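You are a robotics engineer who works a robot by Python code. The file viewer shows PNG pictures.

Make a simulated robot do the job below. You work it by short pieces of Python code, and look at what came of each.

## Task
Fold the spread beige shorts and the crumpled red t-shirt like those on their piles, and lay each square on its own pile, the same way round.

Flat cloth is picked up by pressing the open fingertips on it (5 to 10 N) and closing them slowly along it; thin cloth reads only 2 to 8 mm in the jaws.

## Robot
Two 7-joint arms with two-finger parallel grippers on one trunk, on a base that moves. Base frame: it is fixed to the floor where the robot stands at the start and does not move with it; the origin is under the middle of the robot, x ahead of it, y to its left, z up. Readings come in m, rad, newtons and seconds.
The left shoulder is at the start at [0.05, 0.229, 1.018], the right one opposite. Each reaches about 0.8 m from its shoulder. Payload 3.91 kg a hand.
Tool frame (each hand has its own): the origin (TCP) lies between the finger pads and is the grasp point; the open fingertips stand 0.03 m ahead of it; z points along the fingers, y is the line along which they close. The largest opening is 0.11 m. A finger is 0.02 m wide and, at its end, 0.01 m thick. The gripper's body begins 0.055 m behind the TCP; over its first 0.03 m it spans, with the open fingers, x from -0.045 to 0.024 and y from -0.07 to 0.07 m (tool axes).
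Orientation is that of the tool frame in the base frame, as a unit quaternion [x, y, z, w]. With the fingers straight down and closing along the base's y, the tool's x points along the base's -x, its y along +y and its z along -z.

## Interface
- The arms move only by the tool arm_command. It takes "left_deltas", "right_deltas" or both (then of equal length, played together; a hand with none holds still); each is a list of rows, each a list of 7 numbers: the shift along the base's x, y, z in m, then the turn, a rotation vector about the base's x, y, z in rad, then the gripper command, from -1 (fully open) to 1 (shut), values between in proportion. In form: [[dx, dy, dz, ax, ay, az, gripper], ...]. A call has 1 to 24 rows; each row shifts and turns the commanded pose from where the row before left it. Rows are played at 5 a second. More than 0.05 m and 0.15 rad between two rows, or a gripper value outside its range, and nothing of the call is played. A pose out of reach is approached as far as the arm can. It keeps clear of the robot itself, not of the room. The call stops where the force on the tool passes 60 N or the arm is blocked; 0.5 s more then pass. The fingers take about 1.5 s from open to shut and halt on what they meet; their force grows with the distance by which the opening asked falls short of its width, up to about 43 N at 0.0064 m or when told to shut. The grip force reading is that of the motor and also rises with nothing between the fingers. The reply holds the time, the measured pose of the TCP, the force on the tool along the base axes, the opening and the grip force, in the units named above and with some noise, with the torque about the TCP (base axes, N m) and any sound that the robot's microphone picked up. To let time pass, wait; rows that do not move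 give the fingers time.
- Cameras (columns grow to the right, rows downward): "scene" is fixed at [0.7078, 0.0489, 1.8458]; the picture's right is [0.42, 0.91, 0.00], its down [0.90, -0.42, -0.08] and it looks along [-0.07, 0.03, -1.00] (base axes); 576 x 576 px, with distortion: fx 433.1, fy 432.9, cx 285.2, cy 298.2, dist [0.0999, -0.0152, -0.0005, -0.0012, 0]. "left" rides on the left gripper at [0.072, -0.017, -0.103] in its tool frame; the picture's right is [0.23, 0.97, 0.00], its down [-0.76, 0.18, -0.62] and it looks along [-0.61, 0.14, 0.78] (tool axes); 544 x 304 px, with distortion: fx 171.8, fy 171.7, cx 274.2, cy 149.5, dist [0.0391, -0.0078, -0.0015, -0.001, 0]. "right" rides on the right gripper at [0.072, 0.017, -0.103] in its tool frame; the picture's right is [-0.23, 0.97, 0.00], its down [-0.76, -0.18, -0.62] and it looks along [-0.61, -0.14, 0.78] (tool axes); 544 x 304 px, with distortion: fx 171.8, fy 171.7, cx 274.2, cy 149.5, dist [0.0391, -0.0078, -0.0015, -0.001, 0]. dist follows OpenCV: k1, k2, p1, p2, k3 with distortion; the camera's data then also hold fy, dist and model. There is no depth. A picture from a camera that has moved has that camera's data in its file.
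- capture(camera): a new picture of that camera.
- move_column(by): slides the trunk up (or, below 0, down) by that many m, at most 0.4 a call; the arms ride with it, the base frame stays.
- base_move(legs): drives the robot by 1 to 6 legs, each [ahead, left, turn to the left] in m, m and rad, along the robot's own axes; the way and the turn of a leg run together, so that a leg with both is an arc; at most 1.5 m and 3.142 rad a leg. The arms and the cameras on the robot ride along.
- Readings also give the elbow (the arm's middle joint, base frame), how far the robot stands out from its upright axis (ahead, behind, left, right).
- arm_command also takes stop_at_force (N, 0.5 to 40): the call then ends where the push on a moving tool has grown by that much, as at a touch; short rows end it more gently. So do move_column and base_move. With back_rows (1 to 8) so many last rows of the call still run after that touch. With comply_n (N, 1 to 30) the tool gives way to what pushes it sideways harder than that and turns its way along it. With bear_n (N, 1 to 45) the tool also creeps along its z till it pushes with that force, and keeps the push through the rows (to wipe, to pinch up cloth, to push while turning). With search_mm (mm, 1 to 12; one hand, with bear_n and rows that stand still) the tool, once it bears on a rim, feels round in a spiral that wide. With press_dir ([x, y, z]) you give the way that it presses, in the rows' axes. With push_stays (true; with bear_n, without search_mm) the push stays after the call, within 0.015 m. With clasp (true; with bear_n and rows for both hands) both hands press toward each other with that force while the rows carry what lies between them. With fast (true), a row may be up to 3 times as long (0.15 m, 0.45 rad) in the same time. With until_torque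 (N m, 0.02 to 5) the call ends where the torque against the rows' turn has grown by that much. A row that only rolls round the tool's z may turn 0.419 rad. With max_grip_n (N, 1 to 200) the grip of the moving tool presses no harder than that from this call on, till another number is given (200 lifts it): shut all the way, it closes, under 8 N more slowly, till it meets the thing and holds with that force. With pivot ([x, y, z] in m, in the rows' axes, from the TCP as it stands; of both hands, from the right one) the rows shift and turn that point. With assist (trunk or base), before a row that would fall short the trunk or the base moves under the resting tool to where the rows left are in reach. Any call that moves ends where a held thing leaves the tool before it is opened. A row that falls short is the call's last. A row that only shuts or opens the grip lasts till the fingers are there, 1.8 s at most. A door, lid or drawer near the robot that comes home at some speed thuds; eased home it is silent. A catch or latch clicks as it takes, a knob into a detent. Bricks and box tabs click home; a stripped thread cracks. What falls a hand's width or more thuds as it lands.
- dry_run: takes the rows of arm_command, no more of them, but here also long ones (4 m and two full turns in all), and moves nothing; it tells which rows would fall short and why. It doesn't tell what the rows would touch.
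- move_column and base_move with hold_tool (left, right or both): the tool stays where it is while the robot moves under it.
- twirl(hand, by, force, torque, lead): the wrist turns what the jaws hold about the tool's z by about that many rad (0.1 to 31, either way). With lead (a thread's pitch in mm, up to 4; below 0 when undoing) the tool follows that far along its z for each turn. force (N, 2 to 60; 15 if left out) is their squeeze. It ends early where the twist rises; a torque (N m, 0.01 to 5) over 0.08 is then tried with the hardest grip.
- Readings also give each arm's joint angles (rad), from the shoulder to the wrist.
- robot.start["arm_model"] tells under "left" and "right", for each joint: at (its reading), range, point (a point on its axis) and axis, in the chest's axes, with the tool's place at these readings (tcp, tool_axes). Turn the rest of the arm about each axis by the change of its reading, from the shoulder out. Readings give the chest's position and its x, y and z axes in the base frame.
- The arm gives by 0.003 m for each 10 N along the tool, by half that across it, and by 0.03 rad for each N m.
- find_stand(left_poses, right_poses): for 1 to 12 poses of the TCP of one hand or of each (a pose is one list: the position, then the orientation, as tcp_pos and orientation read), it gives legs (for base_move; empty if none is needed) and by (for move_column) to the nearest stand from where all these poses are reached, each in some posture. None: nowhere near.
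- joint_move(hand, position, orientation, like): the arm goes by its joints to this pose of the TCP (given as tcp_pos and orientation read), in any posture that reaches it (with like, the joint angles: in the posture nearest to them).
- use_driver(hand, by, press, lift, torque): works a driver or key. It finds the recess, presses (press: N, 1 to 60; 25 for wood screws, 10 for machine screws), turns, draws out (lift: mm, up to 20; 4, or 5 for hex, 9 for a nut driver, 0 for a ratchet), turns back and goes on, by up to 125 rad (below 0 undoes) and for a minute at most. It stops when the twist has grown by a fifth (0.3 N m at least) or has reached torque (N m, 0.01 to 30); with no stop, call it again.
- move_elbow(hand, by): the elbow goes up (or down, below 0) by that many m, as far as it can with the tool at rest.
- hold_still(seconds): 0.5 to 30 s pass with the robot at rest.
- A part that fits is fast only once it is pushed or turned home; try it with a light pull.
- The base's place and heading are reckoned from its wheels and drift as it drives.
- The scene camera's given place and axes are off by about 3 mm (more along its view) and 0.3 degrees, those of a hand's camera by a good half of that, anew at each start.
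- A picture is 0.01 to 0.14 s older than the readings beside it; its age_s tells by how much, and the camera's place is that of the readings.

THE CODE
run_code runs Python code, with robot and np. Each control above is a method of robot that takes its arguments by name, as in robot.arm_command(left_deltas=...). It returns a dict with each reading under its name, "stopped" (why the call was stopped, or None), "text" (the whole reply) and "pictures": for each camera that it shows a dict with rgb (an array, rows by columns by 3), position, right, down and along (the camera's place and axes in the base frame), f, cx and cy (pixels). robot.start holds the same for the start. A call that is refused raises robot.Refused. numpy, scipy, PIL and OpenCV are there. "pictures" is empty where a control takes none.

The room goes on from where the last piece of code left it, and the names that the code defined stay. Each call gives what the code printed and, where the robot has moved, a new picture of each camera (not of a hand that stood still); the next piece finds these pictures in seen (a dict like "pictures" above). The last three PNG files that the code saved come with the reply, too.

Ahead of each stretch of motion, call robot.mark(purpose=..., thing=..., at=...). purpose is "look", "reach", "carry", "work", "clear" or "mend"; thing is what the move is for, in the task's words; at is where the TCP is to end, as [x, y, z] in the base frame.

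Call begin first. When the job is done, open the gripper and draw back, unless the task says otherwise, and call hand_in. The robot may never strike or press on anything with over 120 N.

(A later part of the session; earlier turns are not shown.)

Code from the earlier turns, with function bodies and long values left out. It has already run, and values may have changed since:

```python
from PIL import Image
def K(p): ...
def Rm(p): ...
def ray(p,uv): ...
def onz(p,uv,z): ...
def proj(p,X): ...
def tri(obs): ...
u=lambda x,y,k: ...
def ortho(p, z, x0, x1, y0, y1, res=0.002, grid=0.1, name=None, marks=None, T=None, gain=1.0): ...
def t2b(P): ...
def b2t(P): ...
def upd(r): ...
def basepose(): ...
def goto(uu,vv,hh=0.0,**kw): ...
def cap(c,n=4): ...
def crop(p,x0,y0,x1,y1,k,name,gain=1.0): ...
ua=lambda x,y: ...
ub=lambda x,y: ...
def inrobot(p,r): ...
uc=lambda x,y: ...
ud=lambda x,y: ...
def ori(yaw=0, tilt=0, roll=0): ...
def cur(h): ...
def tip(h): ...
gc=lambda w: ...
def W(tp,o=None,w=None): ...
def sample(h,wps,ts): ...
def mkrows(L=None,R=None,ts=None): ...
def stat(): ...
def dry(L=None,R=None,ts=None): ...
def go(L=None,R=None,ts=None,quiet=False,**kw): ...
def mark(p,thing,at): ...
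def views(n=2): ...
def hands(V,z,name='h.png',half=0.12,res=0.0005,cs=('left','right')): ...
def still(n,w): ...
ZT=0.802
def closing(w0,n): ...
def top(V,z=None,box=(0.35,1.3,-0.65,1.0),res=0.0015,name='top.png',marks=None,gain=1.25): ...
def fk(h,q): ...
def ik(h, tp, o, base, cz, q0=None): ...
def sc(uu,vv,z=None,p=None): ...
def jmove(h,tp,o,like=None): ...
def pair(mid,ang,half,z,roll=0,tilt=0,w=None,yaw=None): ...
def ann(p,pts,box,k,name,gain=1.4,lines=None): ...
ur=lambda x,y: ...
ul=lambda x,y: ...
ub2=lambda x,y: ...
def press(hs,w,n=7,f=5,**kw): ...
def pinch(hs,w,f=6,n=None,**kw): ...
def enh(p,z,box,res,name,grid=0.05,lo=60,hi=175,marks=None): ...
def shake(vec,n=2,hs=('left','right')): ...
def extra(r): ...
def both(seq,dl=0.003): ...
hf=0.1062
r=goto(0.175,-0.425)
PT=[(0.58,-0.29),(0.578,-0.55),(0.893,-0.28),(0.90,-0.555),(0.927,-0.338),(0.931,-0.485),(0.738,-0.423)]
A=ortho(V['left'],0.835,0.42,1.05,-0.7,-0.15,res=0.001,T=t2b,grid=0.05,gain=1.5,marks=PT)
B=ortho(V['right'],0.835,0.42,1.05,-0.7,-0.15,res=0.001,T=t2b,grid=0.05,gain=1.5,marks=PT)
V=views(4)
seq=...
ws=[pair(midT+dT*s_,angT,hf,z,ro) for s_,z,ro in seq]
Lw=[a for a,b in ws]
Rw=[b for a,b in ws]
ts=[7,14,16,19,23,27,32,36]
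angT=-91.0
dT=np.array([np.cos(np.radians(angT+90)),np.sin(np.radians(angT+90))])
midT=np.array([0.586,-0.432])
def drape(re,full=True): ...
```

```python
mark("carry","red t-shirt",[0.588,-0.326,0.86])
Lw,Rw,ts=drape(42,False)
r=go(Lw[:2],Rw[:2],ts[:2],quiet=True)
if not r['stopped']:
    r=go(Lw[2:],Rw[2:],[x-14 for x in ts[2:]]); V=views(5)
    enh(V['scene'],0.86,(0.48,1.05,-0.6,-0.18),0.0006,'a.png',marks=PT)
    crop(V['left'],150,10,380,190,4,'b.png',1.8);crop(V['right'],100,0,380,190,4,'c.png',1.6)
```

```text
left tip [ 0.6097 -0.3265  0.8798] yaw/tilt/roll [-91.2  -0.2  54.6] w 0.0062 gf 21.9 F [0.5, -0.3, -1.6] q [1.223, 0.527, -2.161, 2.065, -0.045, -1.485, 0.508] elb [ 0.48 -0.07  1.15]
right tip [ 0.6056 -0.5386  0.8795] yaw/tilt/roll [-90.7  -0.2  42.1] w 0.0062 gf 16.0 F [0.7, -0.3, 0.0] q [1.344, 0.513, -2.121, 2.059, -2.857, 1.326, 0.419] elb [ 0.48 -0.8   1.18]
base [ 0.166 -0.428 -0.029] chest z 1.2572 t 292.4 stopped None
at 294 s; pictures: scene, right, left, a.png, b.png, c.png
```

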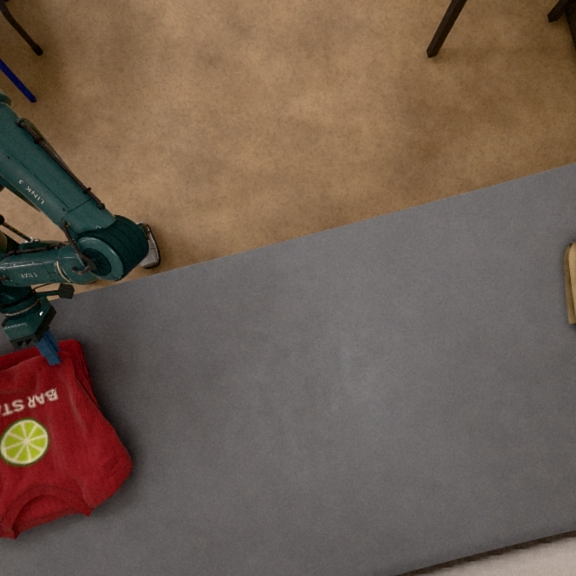

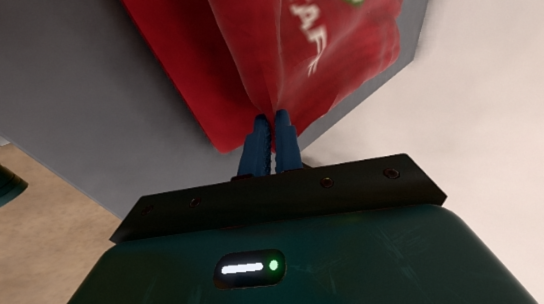

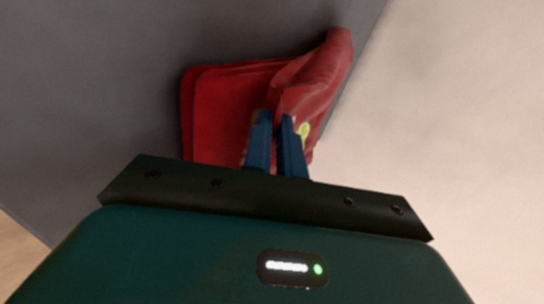

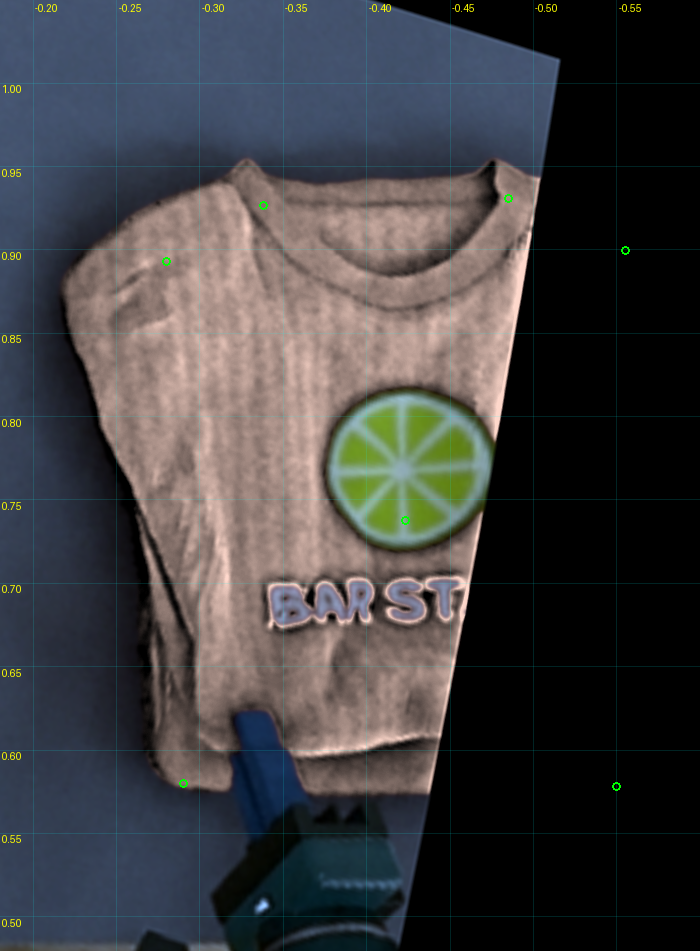

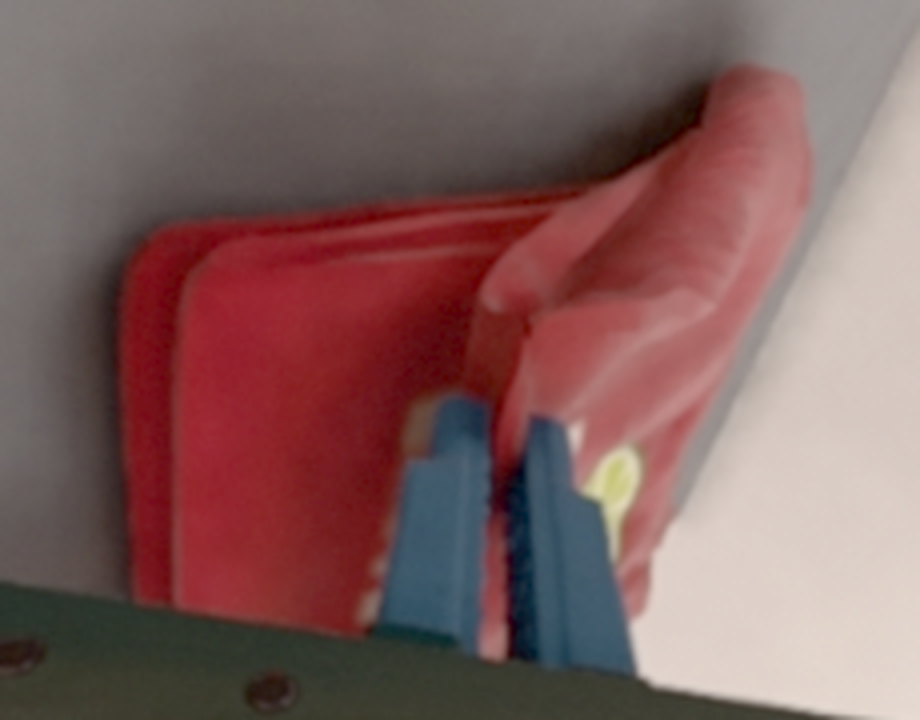

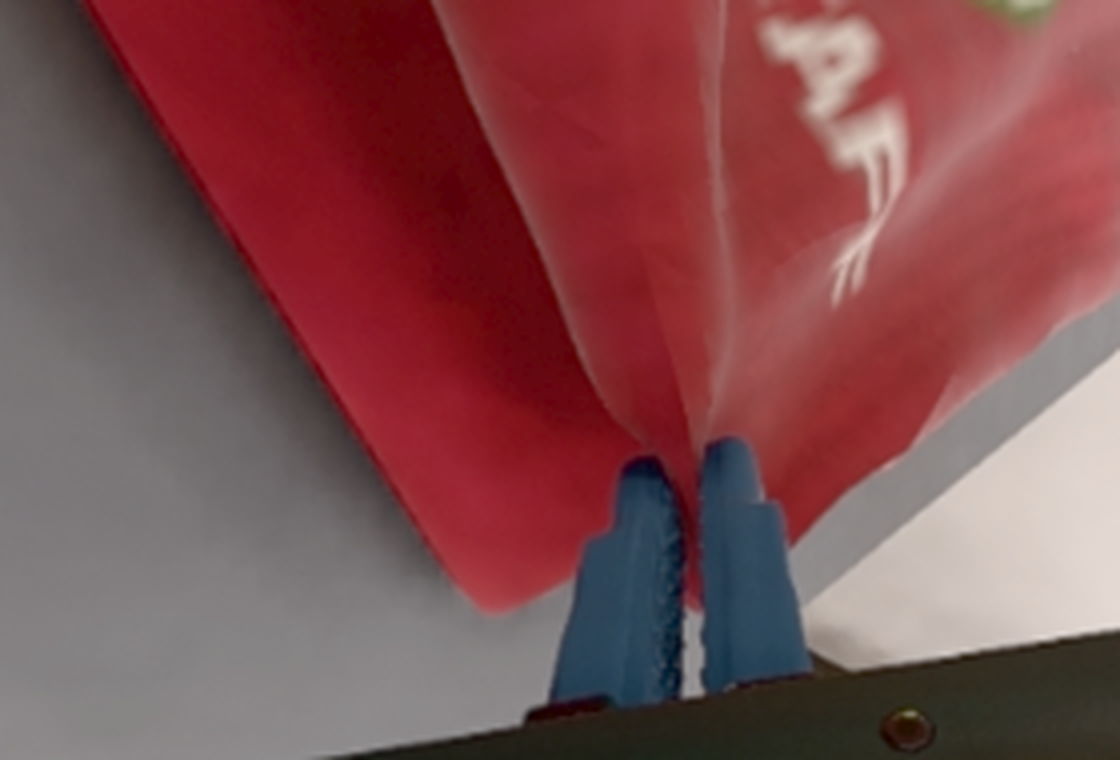

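```python
tl,tr=tip('left'),tip('right')
Lw=[W([0.592,-0.329,0.868],ori(-91,0,56)),W([0.584,-0.33,0.86],ori(-91,0,56))]
Rw=[W([0.589,-0.541,0.866],ori(-91,0,38)),W([0.580,-0.542,0.856],ori(-91,0,36))]
t=dry(Lw,Rw,[3,5])
if 'every row' in t:
    r=go(Lw,Rw,[3,5]); V=views(5)
    enh(V['scene'],0.86,(0.48,1.05,-0.6,-0.18),0.0006,'a.png',marks=PT)
    crop(V['left'],150,10,380,190,4,'b.png',1.8);crop(V['right'],150,0,430,190,4,'c.png',1.6)
```

```text
left_deltas 5 max step 0.008 0.008
right_deltas 5 max step 0.007 0.024
every row is in reach
left tip [ 0.5842 -0.3299  0.8602] yaw/tilt/roll [-91.    0.3  56.1] w 0.0062 gf 22.3 F [0.5, -0.2, -1.4] q [1.148, 0.485, -2.21, 2.049, -0.136, -1.559, 0.572] elb [ 0.48 -0.08  1.13]
right tip [ 0.5804 -0.5425  0.8565] yaw/tilt/roll [-91.    0.3  36.1] w 0.0062 gf 15.7 F [1.2, 0.0, 0.6] q [1.311, 0.518, -2.126, 2.059, -2.789, 1.302, 0.4] elb [ 0.47 -0.8   1.18]
base [ 0.166 -0.428 -0.029] chest z 1.2576 t 297.3 stopped None
at 299 s; pictures: scene, right, left, a.png, b.png, c.png
```

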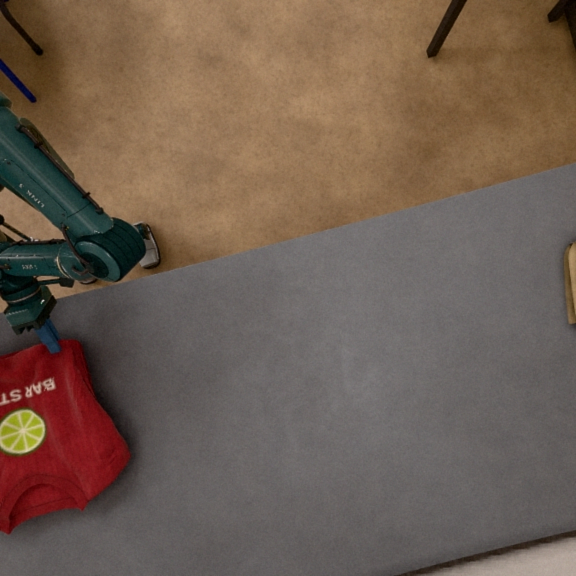

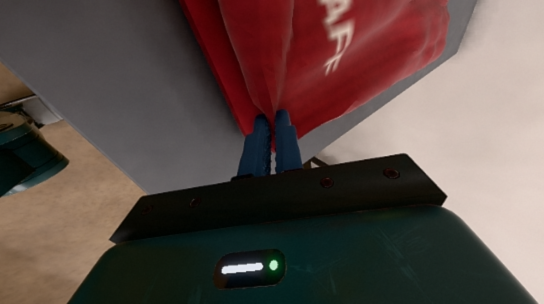

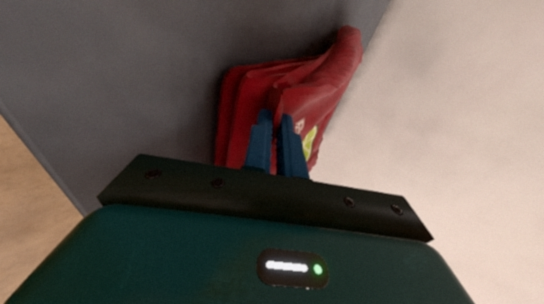

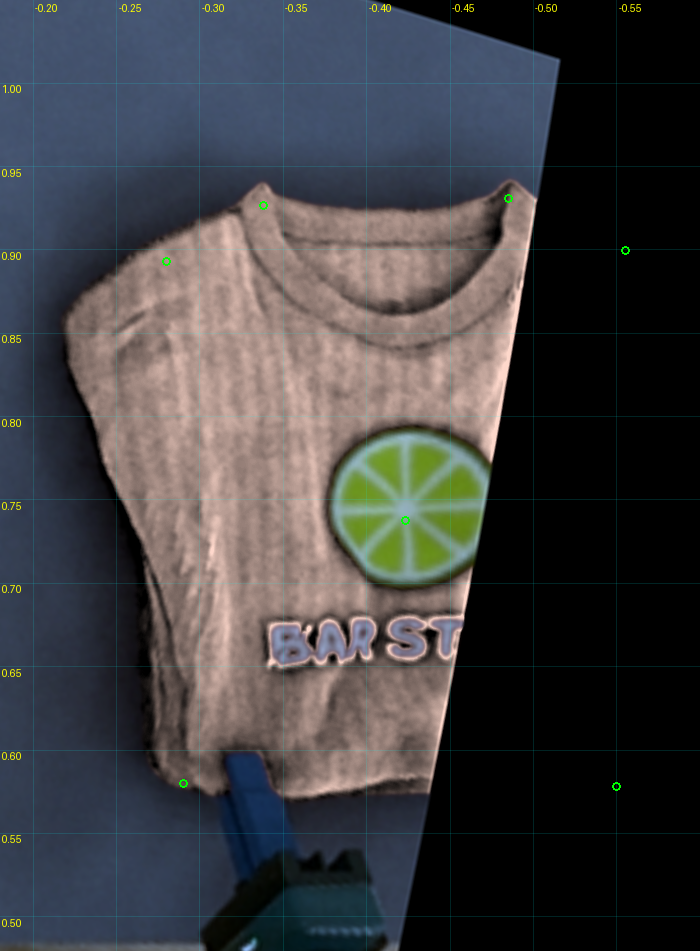

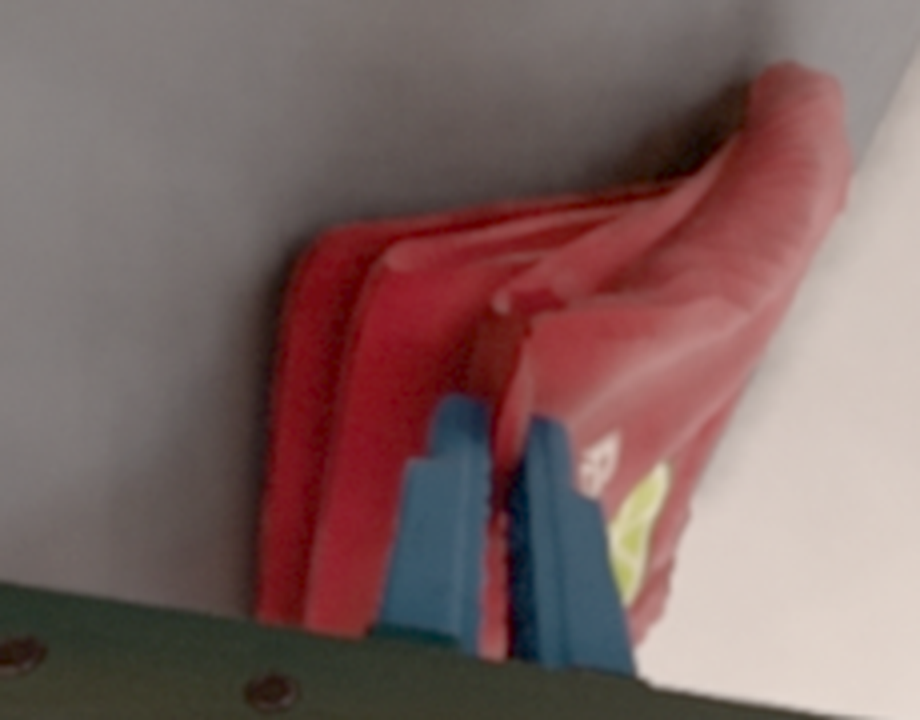

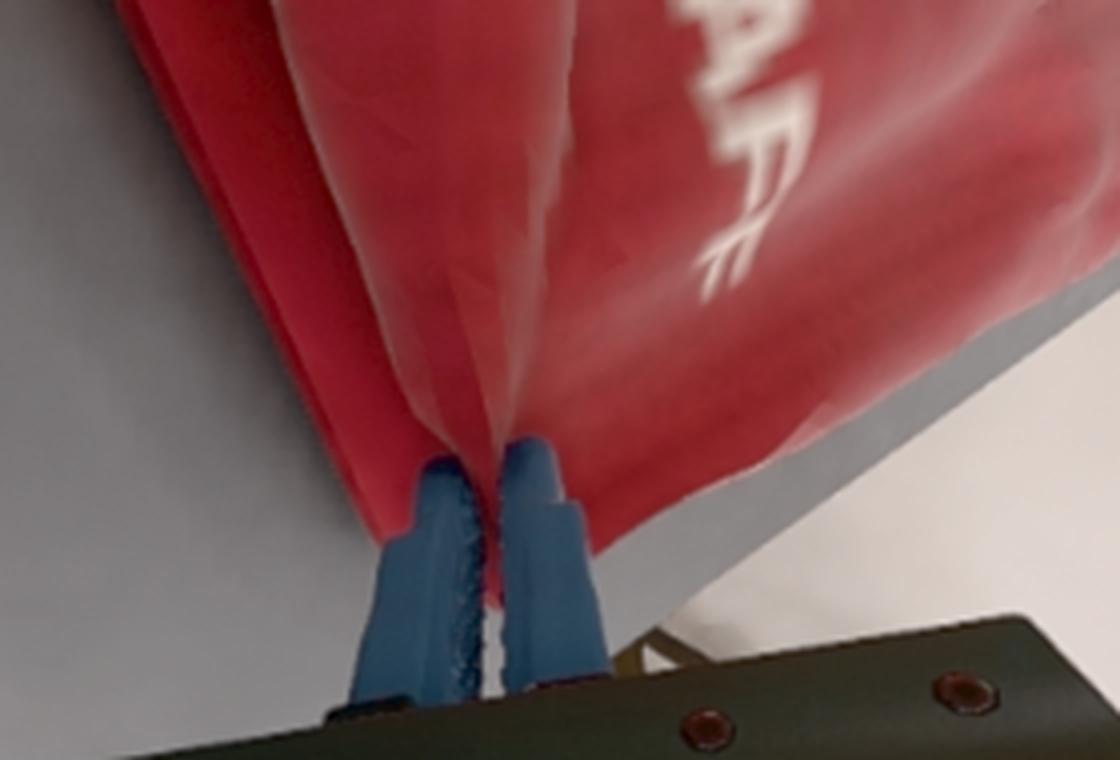

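```python
mark("clear","red t-shirt",[0.70,-0.25,1.0])
tl,tr=tip('left'),tip('right'); bk=np.r_[-dT,0]
Lw=[W(tl,None,0.025),W(tl+bk*0.045+[0,0,0.004],ori(-91,0,52),0.03),W(tl+bk*0.06+[0,0,0.06],ori(-80,0,35),0.05),W([0.60,-0.27,1.0],ori(-40,5,12),0.09),W([0.72,-0.20,1.02],ori(-1,10,0),0.10)]
Rw=[W(tr,None,0.025),W(tr+bk*0.045+[0,0,0.004],ori(-91,0,28),0.03),W(tr+bk*0.055+[0,0,0.06],ori(-80,0,18),0.05),W([0.60,-0.54,1.0],ori(-40,5,8),0.10),W([0.72,-0.53,1.05],ori(-1,10,0),0.11)]
ts=[2,6,10,17,24]
t=dry(Lw,Rw,ts)
if 'every row' in t:
    r=go(Lw,Rw,ts); V=views(6)
    PTa=[(a-0.016,b-0.0195-0.028*(a-0.85)) for a,b in PT]
    A=enh(V['right'],0.855,(0.52,1.0,-0.68,-0.18),0.0007,'a.png',marks=PTa);B=enh(V['left'],0.855,(0.52,1.0,-0.68,-0.18),0.0007,'a.png',marks=PTa)
    Image.fromarray(np.hstack([np.array(B),np.array(A)])).save('a.png')
    crop(V['right'],180,0,480,190,4,'b.png',1.6);crop(V['left'],30,0,330,190,4,'c.png',1.6)
```

```text
left_deltas 24 max step 0.023 0.113
right_deltas 24 max step 0.021 0.102
every row is in reach
left tip [ 0.7196 -0.1998  1.0195] yaw/tilt/roll [-1.   9.7 -0.1] w 0.0989 gf 0.1 F [-0.2, -0.1, 0.0] q [1.292, 0.768, -1.23, 1.567, 1.253, -1.585, 0.75] elb [ 0.46 -0.    1.2 ]
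right tip [ 0.72   -0.5297  1.0505] yaw/tilt/roll [-1.5 10.   0.3] w 0.1073 gf 0.0 F [0.4, -0.2, 0.1] q [1.799, 0.377, -1.885, 1.424, -1.471, 1.283, -2.119] elb [ 0.5  -0.76  1.32]
base [ 0.166 -0.428 -0.029] chest z 1.2576 t 309.7 stopped None
at 310 s; pictures: scene, right, left, a.png, b.png, c.png
```

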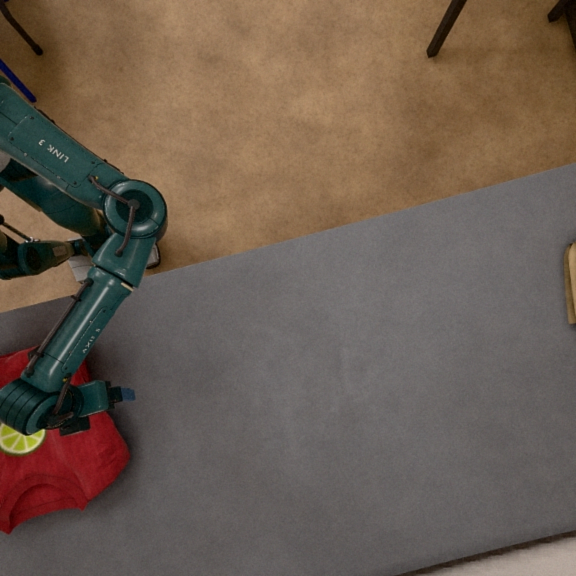

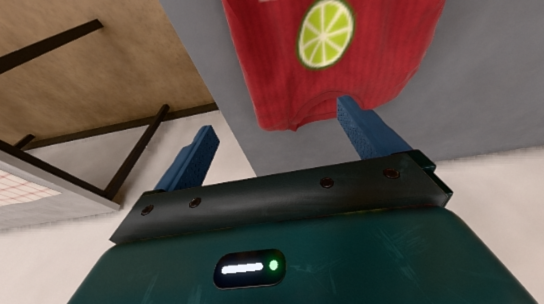

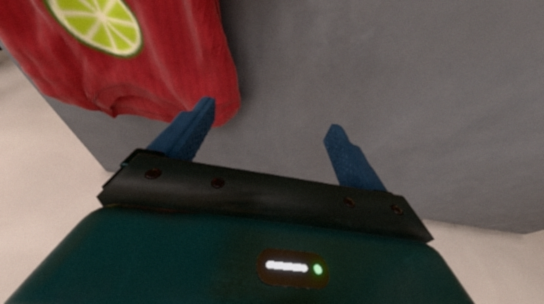

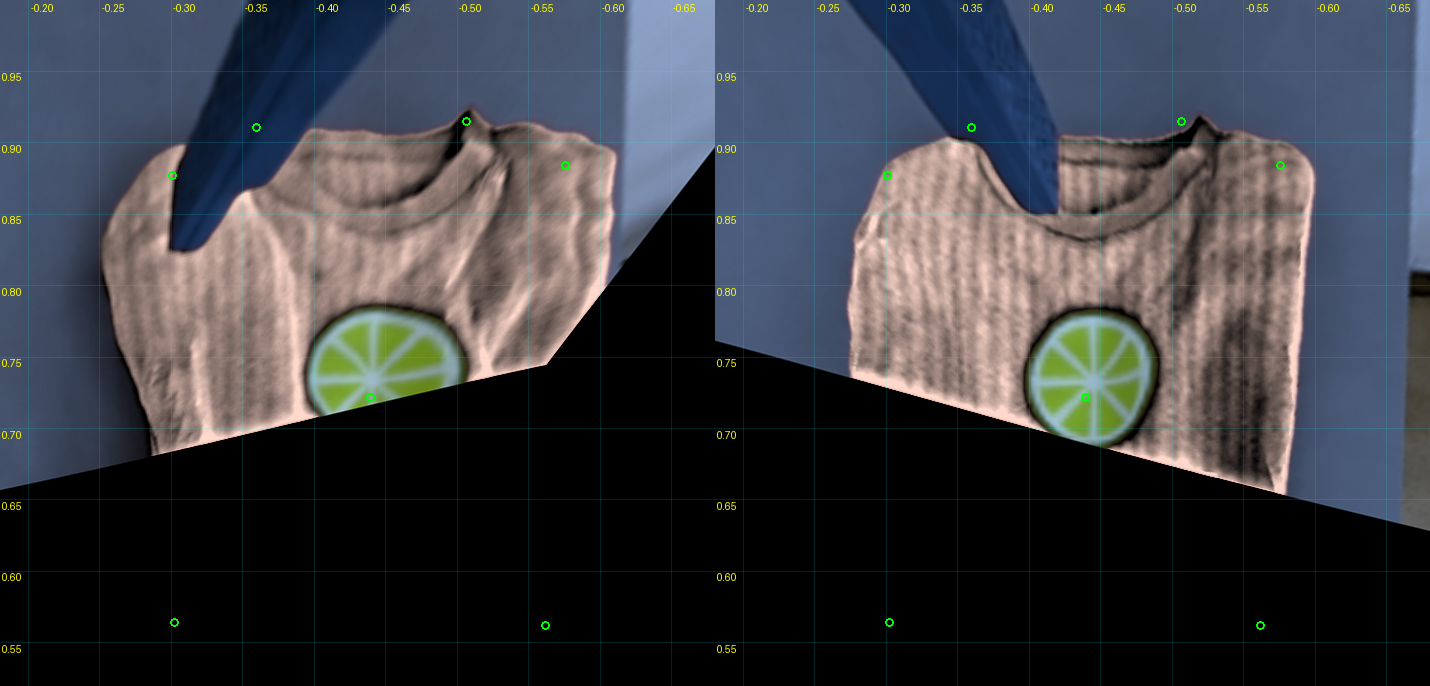

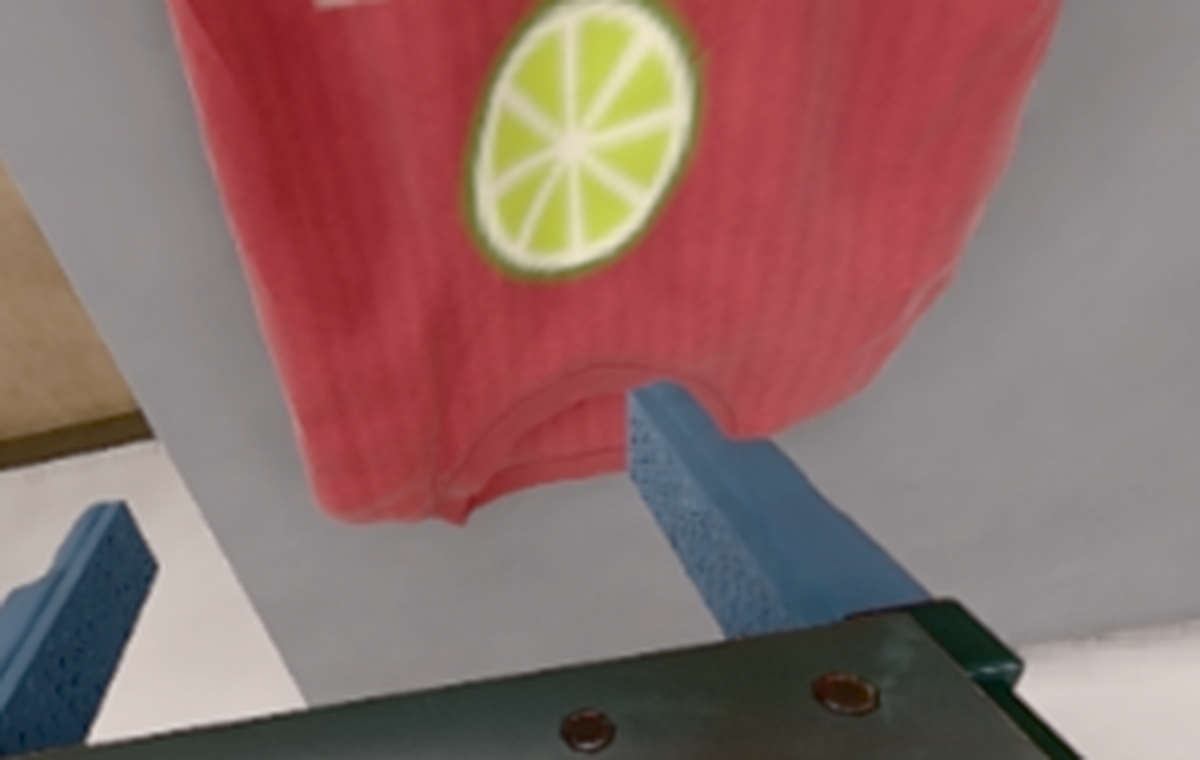

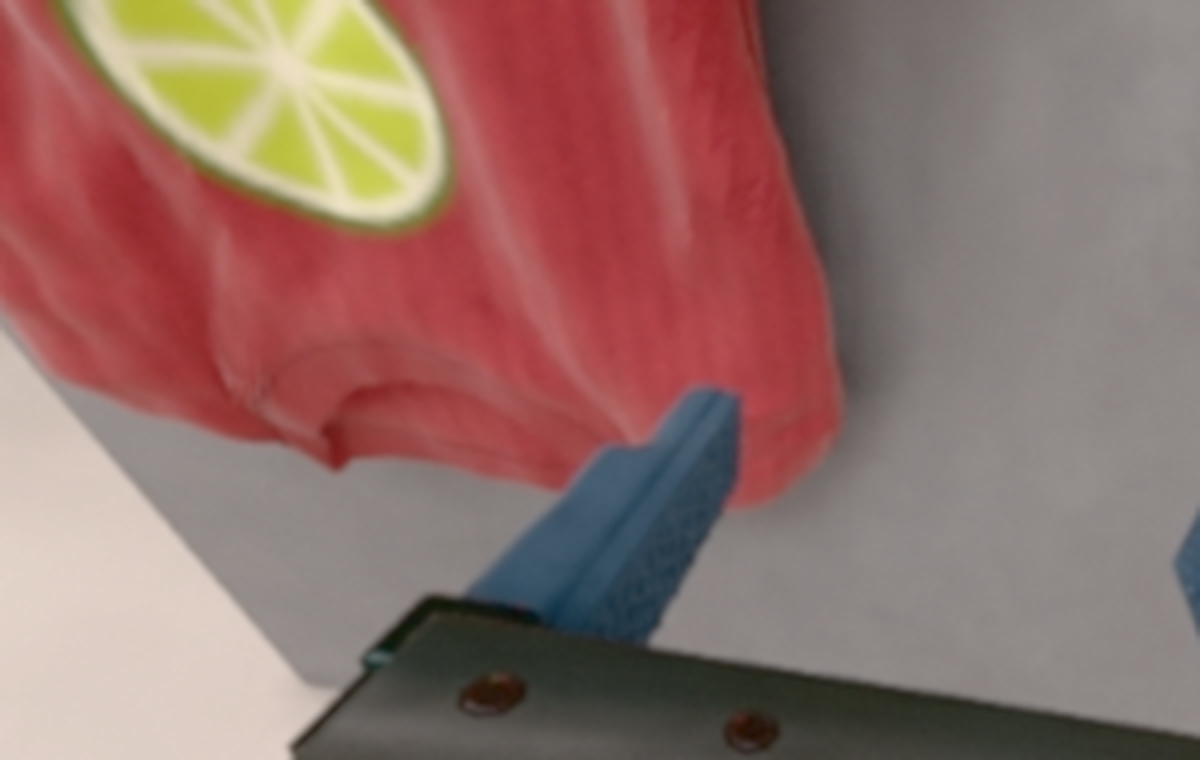

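```python
mark("mend","red t-shirt",[0.855,-0.315,0.86])
r=goto(0.265,-0.34,-0.029); extra(r)
r=upd(robot.move_column(by=-0.12)); extra(r); stat()
Lw=[W([0.825,-0.20,0.935],ori(-1,8,0),0.05),W([0.835,-0.305,0.915],ori(-1,8,0),0.036)]
Rw=[W([0.78,-0.50,0.98],ori(-1,8,0)),W([0.76,-0.56,1.0],ori(-1,5,0))]
t=dry(Lw,Rw,[5,10])
if 'every row' in t:
    r=go(Lw,Rw,[5,10]); V=views(6)
    A=enh(V['right'],0.855,(0.52,1.0,-0.68,-0.18),0.0007,'a.png',marks=PTa);B=enh(V['left'],0.855,(0.52,1.0,-0.68,-0.18),0.0007,'a.png',marks=PTa)
    Image.fromarray(np.hstack([np.array(B),np.array(A)])).save('a.png')
    crop(V['left'],100,0,400,190,4,'c.png',1.6)
```

```text
left tip [ 0.8187 -0.1104  0.8997] yaw/tilt/roll [-1.2  9.8 -0.1] w 0.0989 gf 0.0 F [-0.1, -0.2, 0.1] q [1.292, 0.77, -1.234, 1.571, 1.253, -1.585, 0.752] elb [0.56 0.09 1.08]
right tip [ 0.8176 -0.4402  0.9314] yaw/tilt/roll [-1.7 10.   0.4] w 0.1073 gf 0.0 F [0.1, 0.3, 0.2] q [1.801, 0.377, -1.885, 1.426, -1.47, 1.285, -2.117] elb [ 0.59 -0.67  1.2 ]
base [ 0.264 -0.333 -0.029] chest z 1.1375 t 313.4 stopped None
left_deltas 10 max step 0.024 0.006
right_deltas 10 max step 0.019 0.01
every row is in reach
left tip [ 0.8355 -0.3052  0.9143] yaw/tilt/roll [-1.1  7.8  0.2] w 0.0357 gf 0.0 F [-0.2, 0.0, 0.0] q [1.391, 0.222, -1.288, 1.227, 1.206, -1.66, 0.955] elb [ 0.63 -0.07  1.09]
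right tip [ 0.7598 -0.5599  0.9991] yaw/tilt/roll [-1.1  5.2  0. ] w 0.1073 gf 0.0 F [0.5, 0.2, 0.1] q [1.95, 0.756, -1.84, 1.672, -1.368, 1.482, -2.274] elb [ 0.53 -0.77  1.22]
base [ 0.265 -0.333 -0.029] chest z 1.1378 t 315.9 stopped None
at 316 s; pictures: scene, right, left, a.png, c.png
```

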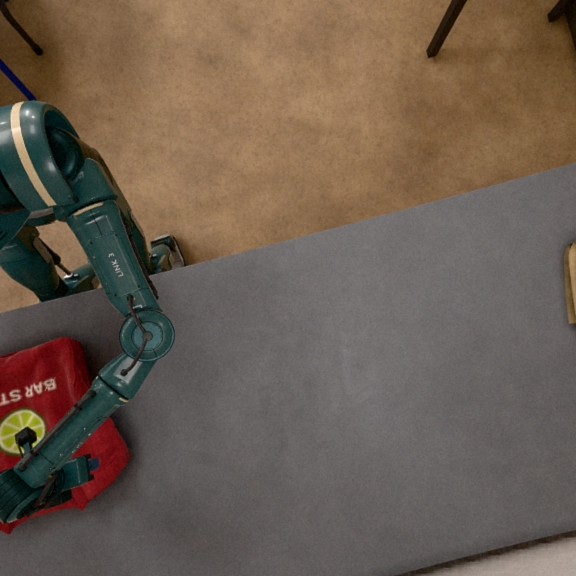

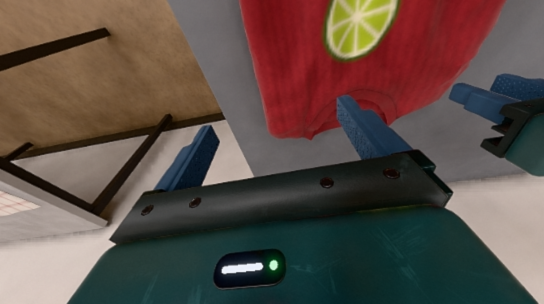

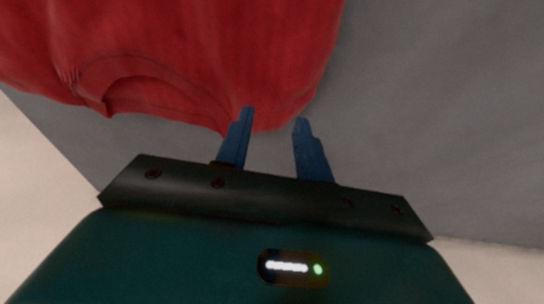

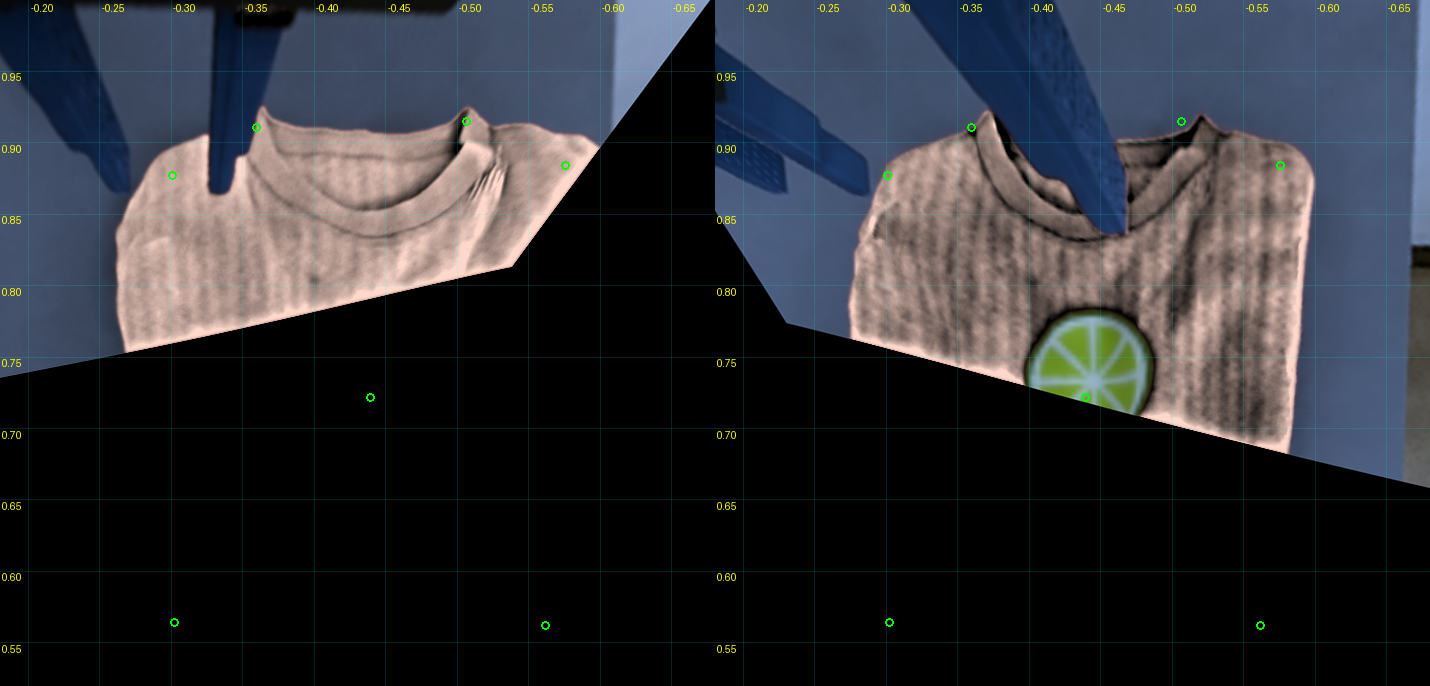

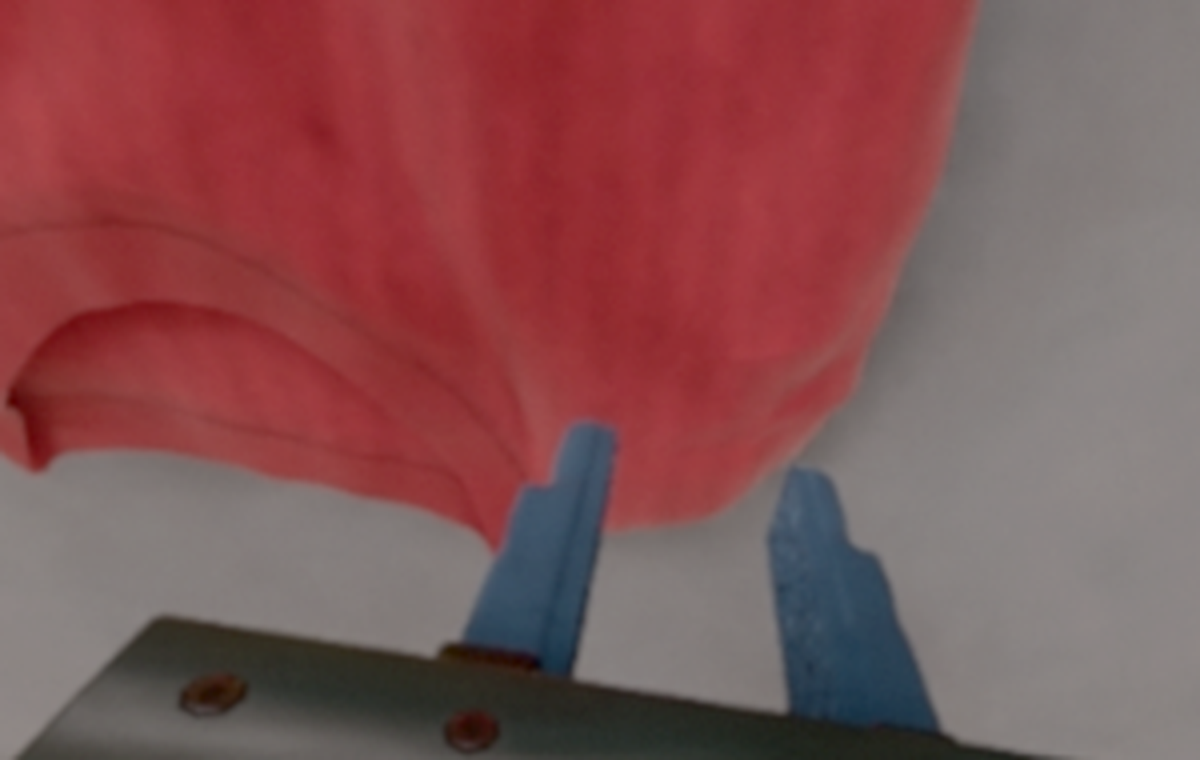

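```python
r=go([W([0.855,-0.312,0.858],ori(-1,3,0),0.036)],None,[4],quiet=True)
r=press(['left'],0.036,10,4); stat()
if r['left_force'][2]<2.0: r=press(['left'],0.036,6,4); stat()
A=cap('left',2); crop(A,150,20,400,190,3,'a.png',1.7)
```

```text
left tip [ 0.8547 -0.3121  0.8512] yaw/tilt/roll [-1.2  3.2 -0.3] w 0.0357 gf 0.0 F [-0.6, 0.7, 4.1] q [1.319, 0.105, -1.306, 0.935, 1.192, -1.567, 0.801] elb [ 0.62 -0.1   1.07]
right tip [ 0.7597 -0.5598  0.9988] yaw/tilt/roll [-1.1  5.2  0. ] w 0.1073 gf 0.0 F [0.3, 0.2, 0.0] q [1.95, 0.754, -1.84, 1.672, -1.368, 1.482, -2.272] elb [ 0.53 -0.77  1.22]
base [ 0.264 -0.333 -0.029] chest z 1.1378 t 319.3 stopped None
at 320 s; pictures: scene, left, a.png
```

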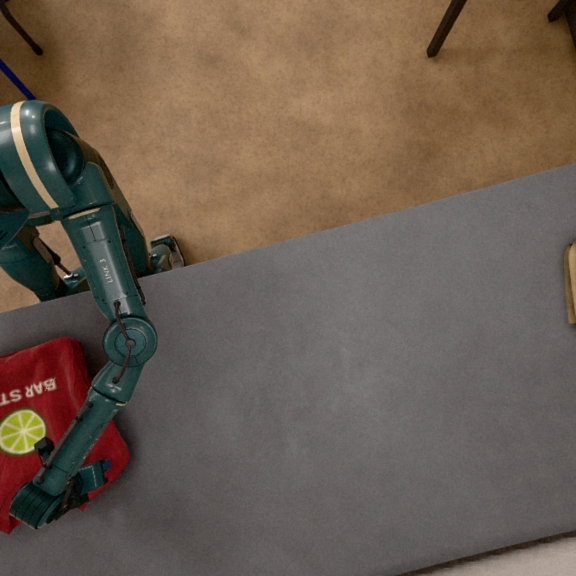

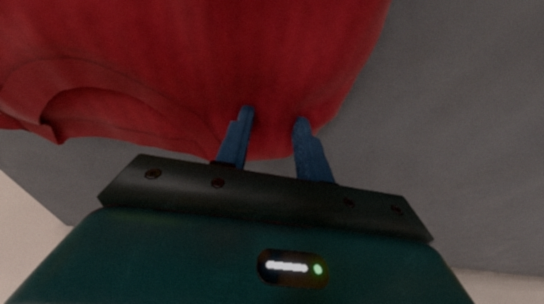

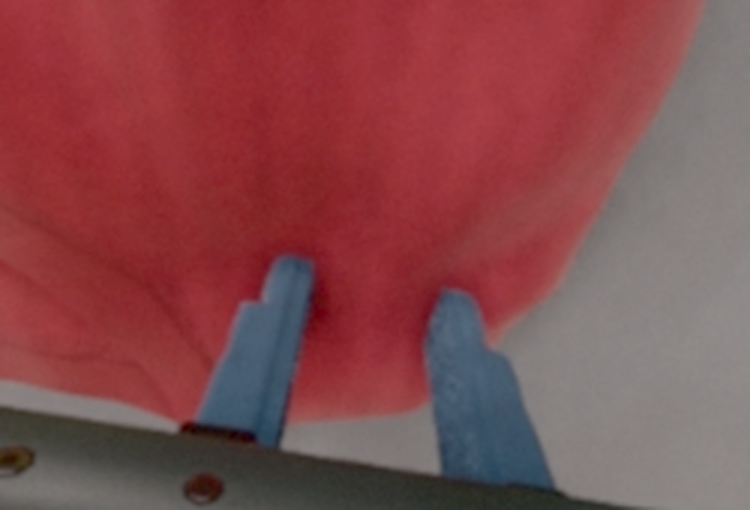

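```python
tl=tip('left')
r=go([W(tl+[0,0,-0.006],ori(-1,3,-16),0.036)],None,[3],quiet=True)
r=press(['left'],0.036,3,4); stat()
r=pinch(['left'],0.036,4,n=3); stat()
A=cap('left',2); crop(A,150,20,400,190,3,'a.png',1.7)
```

```text
left tip [ 0.8557 -0.3093  0.8503] yaw/tilt/roll [ -0.6   2.9 -15.7] w 0.036 gf 0.7 F [-0.3, 2.0, 4.6] q [1.227, 0.246, -1.166, 1.051, 1.293, -1.445, 0.724] elb [ 0.61 -0.06  1.04]
right tip [ 0.7595 -0.5599  0.999 ] yaw/tilt/roll [-1.1  5.2  0. ] w 0.1073 gf 0.1 F [0.2, 0.0, 0.2] q [1.95, 0.754, -1.84, 1.672, -1.368, 1.482, -2.272] elb [ 0.53 -0.77  1.22]
base [ 0.265 -0.333 -0.029] chest z 1.1379 t 322.2 stopped None
left tip [ 0.8554 -0.3092  0.8521] yaw/tilt/roll [ -0.8   2.9 -15.9] w 0.0074 gf 15.8 F [-0.1, 1.3, 3.8] q [1.225, 0.25, -1.162, 1.059, 1.295, -1.447, 0.723] elb [ 0.61 -0.06  1.04]
right tip [ 0.7596 -0.5598  0.9989] yaw/tilt/roll [-1.1  5.2  0. ] w 0.1073 gf 0.1 F [0.2, 0.0, 0.2] q [1.95, 0.754, -1.84, 1.672, -1.368, 1.482, -2.272] elb [ 0.53 -0.77  1.22]
base [ 0.264 -0.333 -0.029] chest z 1.138 t 328.6 stopped None
at 329 s; pictures: scene, left, a.png
```

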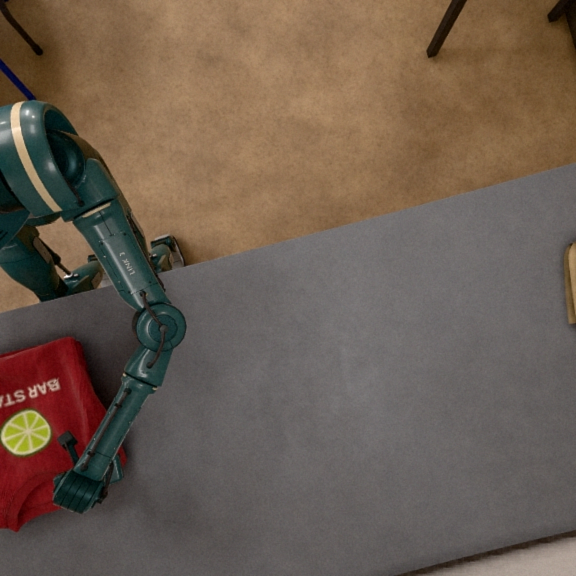

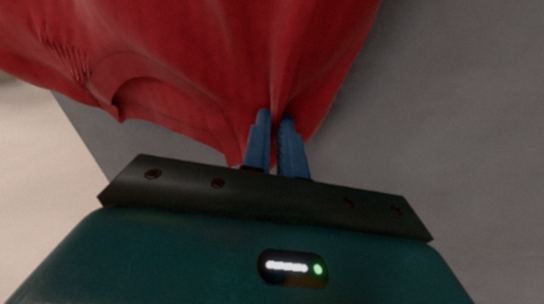

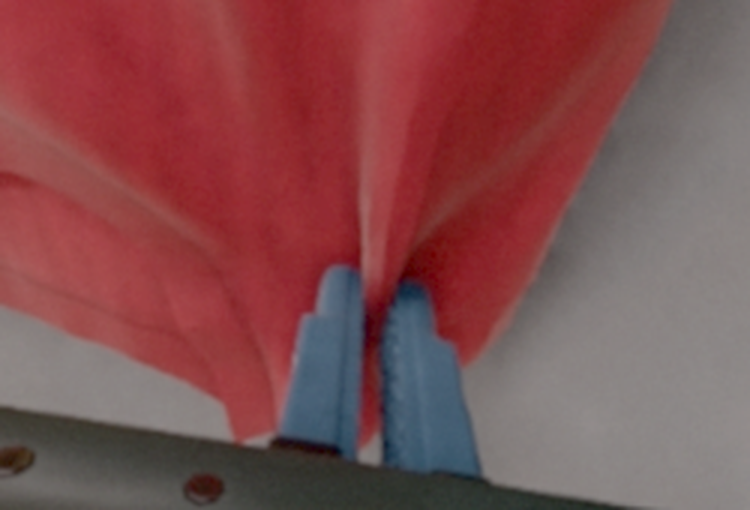

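```python
Lw=[W([0.853,-0.322,0.888],ori(-1,3,-30)),W([0.848,-0.35,0.912],ori(-1,3,-45)),W([0.847,-0.378,0.912],ori(-1,3,-52))]
t=dry(Lw,None,[4,8,11])
if 'every row' in t:
    r=go(Lw,None,[4,8,11]); V=views(4); crop(V['left'],130,0,420,190,4,'a.png',1.8); crop(V['scene'],0,330,160,550,4,'b.png',1.8)
```

```text
left_deltas 11 max step 0.01 0.065
every row is in reach
left tip [ 0.8461 -0.3787  0.9102] yaw/tilt/roll [ -1.1   2.7 -52. ] w 0.0068 gf 13.5 F [-0.6, 0.3, 0.0] q [1.04, 0.272, -0.852, 1.124, 1.597, -1.239, 0.52] elb [ 0.59 -0.05  1.  ]
right tip [ 0.7599 -0.5598  0.9987] yaw/tilt/roll [-1.1  5.2  0. ] w 0.1073 gf 0.2 F [0.3, 0.1, 0.1] q [1.95, 0.754, -1.84, 1.672, -1.368, 1.482, -2.272] elb [ 0.53 -0.77  1.22]
base [ 0.264 -0.333 -0.029] chest z 1.138 t 334.6 stopped None
at 335 s; pictures: scene, left, a.png, b.png
```

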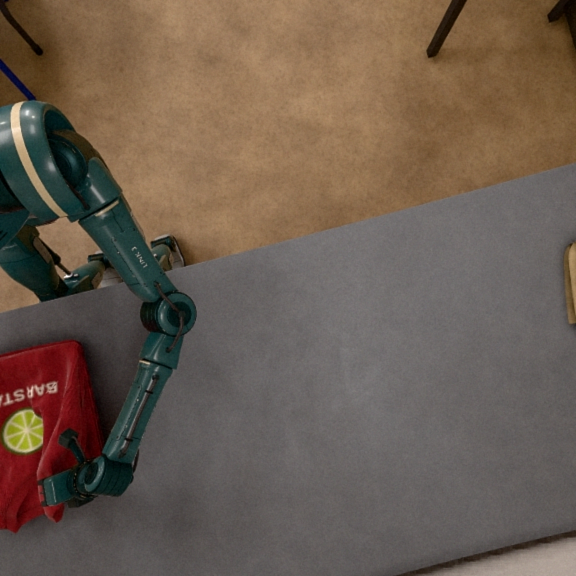

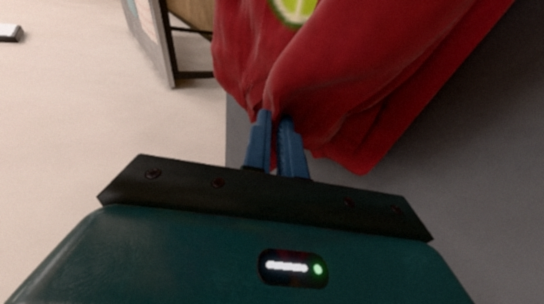

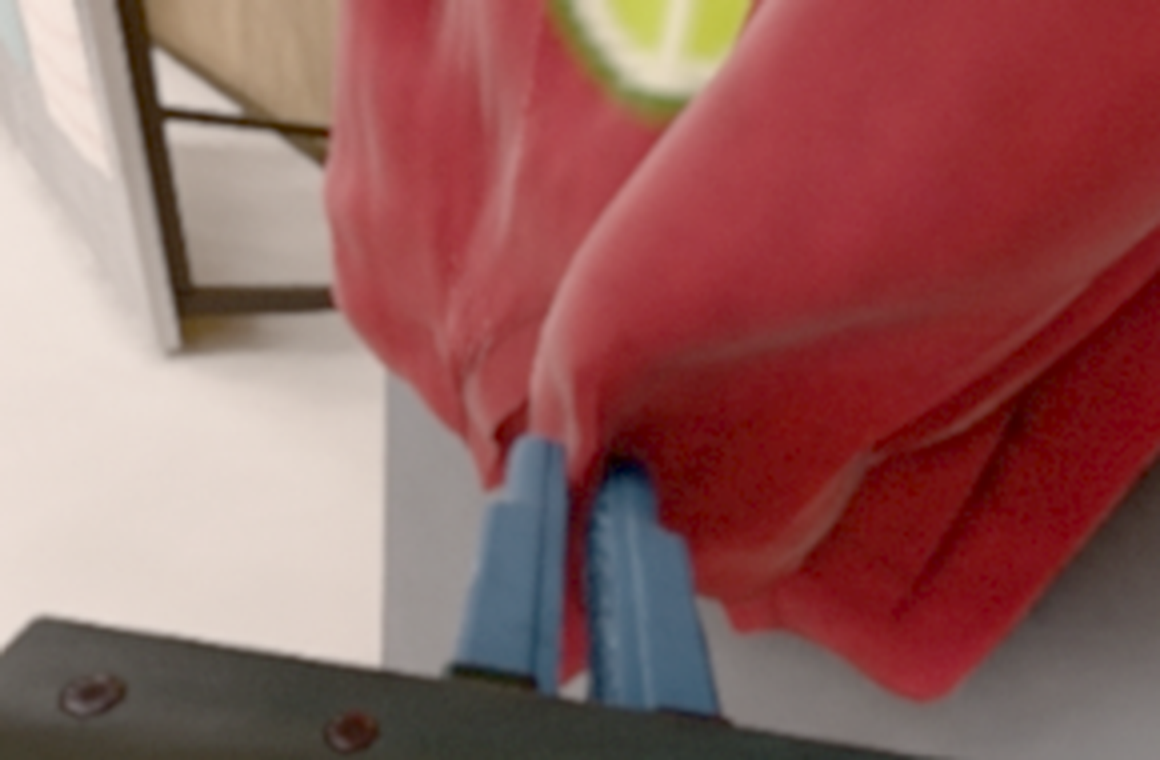

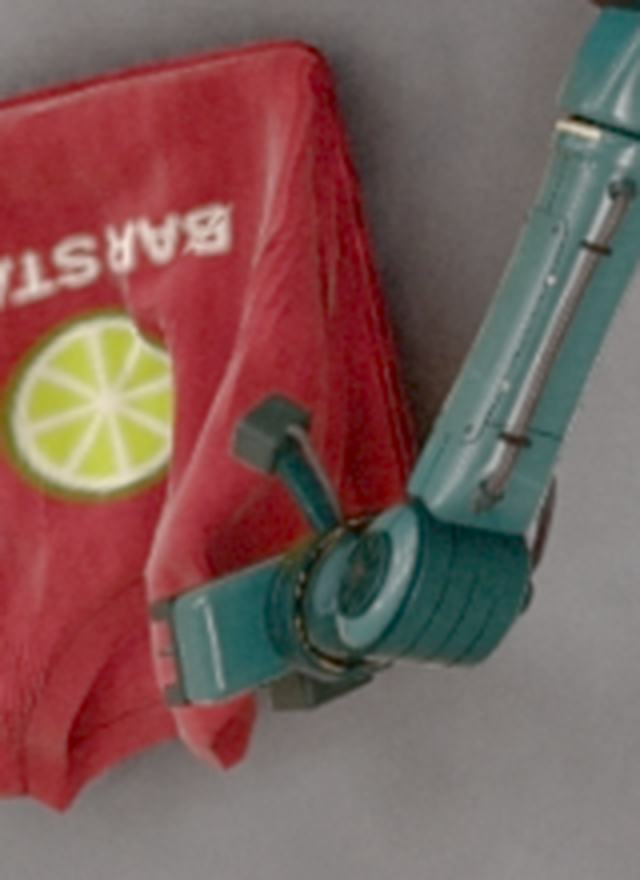

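```python
def onu(p,px,uu):
    d=b2t(ray(p,px))[0]; o=b2t(p['position']); return np.round(o+d*(uu-o[0])/d[0],3)
uz=lambda x,y:(130+(x+.5)/4-.5,(y+.5)/4-.5)
print('cam',np.round(b2t(V['left']['position']),3))
for n,q in dict(tip=(875,455),far=(790,575),hem1=(1005,425),hem2=(912,605),pilecorner=(930,698),mid=(1060,300)).items():
    print(n,[onu(V['left'],uz(*q),x).tolist() for x in(0.80,0.83,0.86)],np.round(b2t(onz(V['left'],uz(*q),0.845)),3))
```

```text
cam [ 0.77  -0.282  1.002]
tip [[0.8, -0.313, 0.93], [0.83, -0.344, 0.858], [0.86, -0.374, 0.786]] [ 0.835 -0.349  0.845]
far [[0.8, -0.303, 0.958], [0.83, -0.323, 0.914], [0.86, -0.344, 0.869]] [ 0.876 -0.356  0.845]
hem1 [[0.8, -0.311, 0.903], [0.83, -0.34, 0.803], [0.86, -0.369, 0.702]] [ 0.817 -0.328  0.845]
hem2 [[0.8, -0.296, 0.952], [0.83, -0.309, 0.901], [0.86, -0.322, 0.85]] [ 0.863 -0.324  0.845]
pilecorner [[0.8, -0.289, 0.96], [0.83, -0.296, 0.918], [0.86, -0.303, 0.875]] [ 0.881 -0.308  0.845]
mid [[0.8, -0.343, 0.807], [0.83, -0.404, 0.609], [0.86, -0.466, 0.412]] [ 0.794 -0.331  0.845]
at 335 s; pictures: none, as the robot has not moved
```

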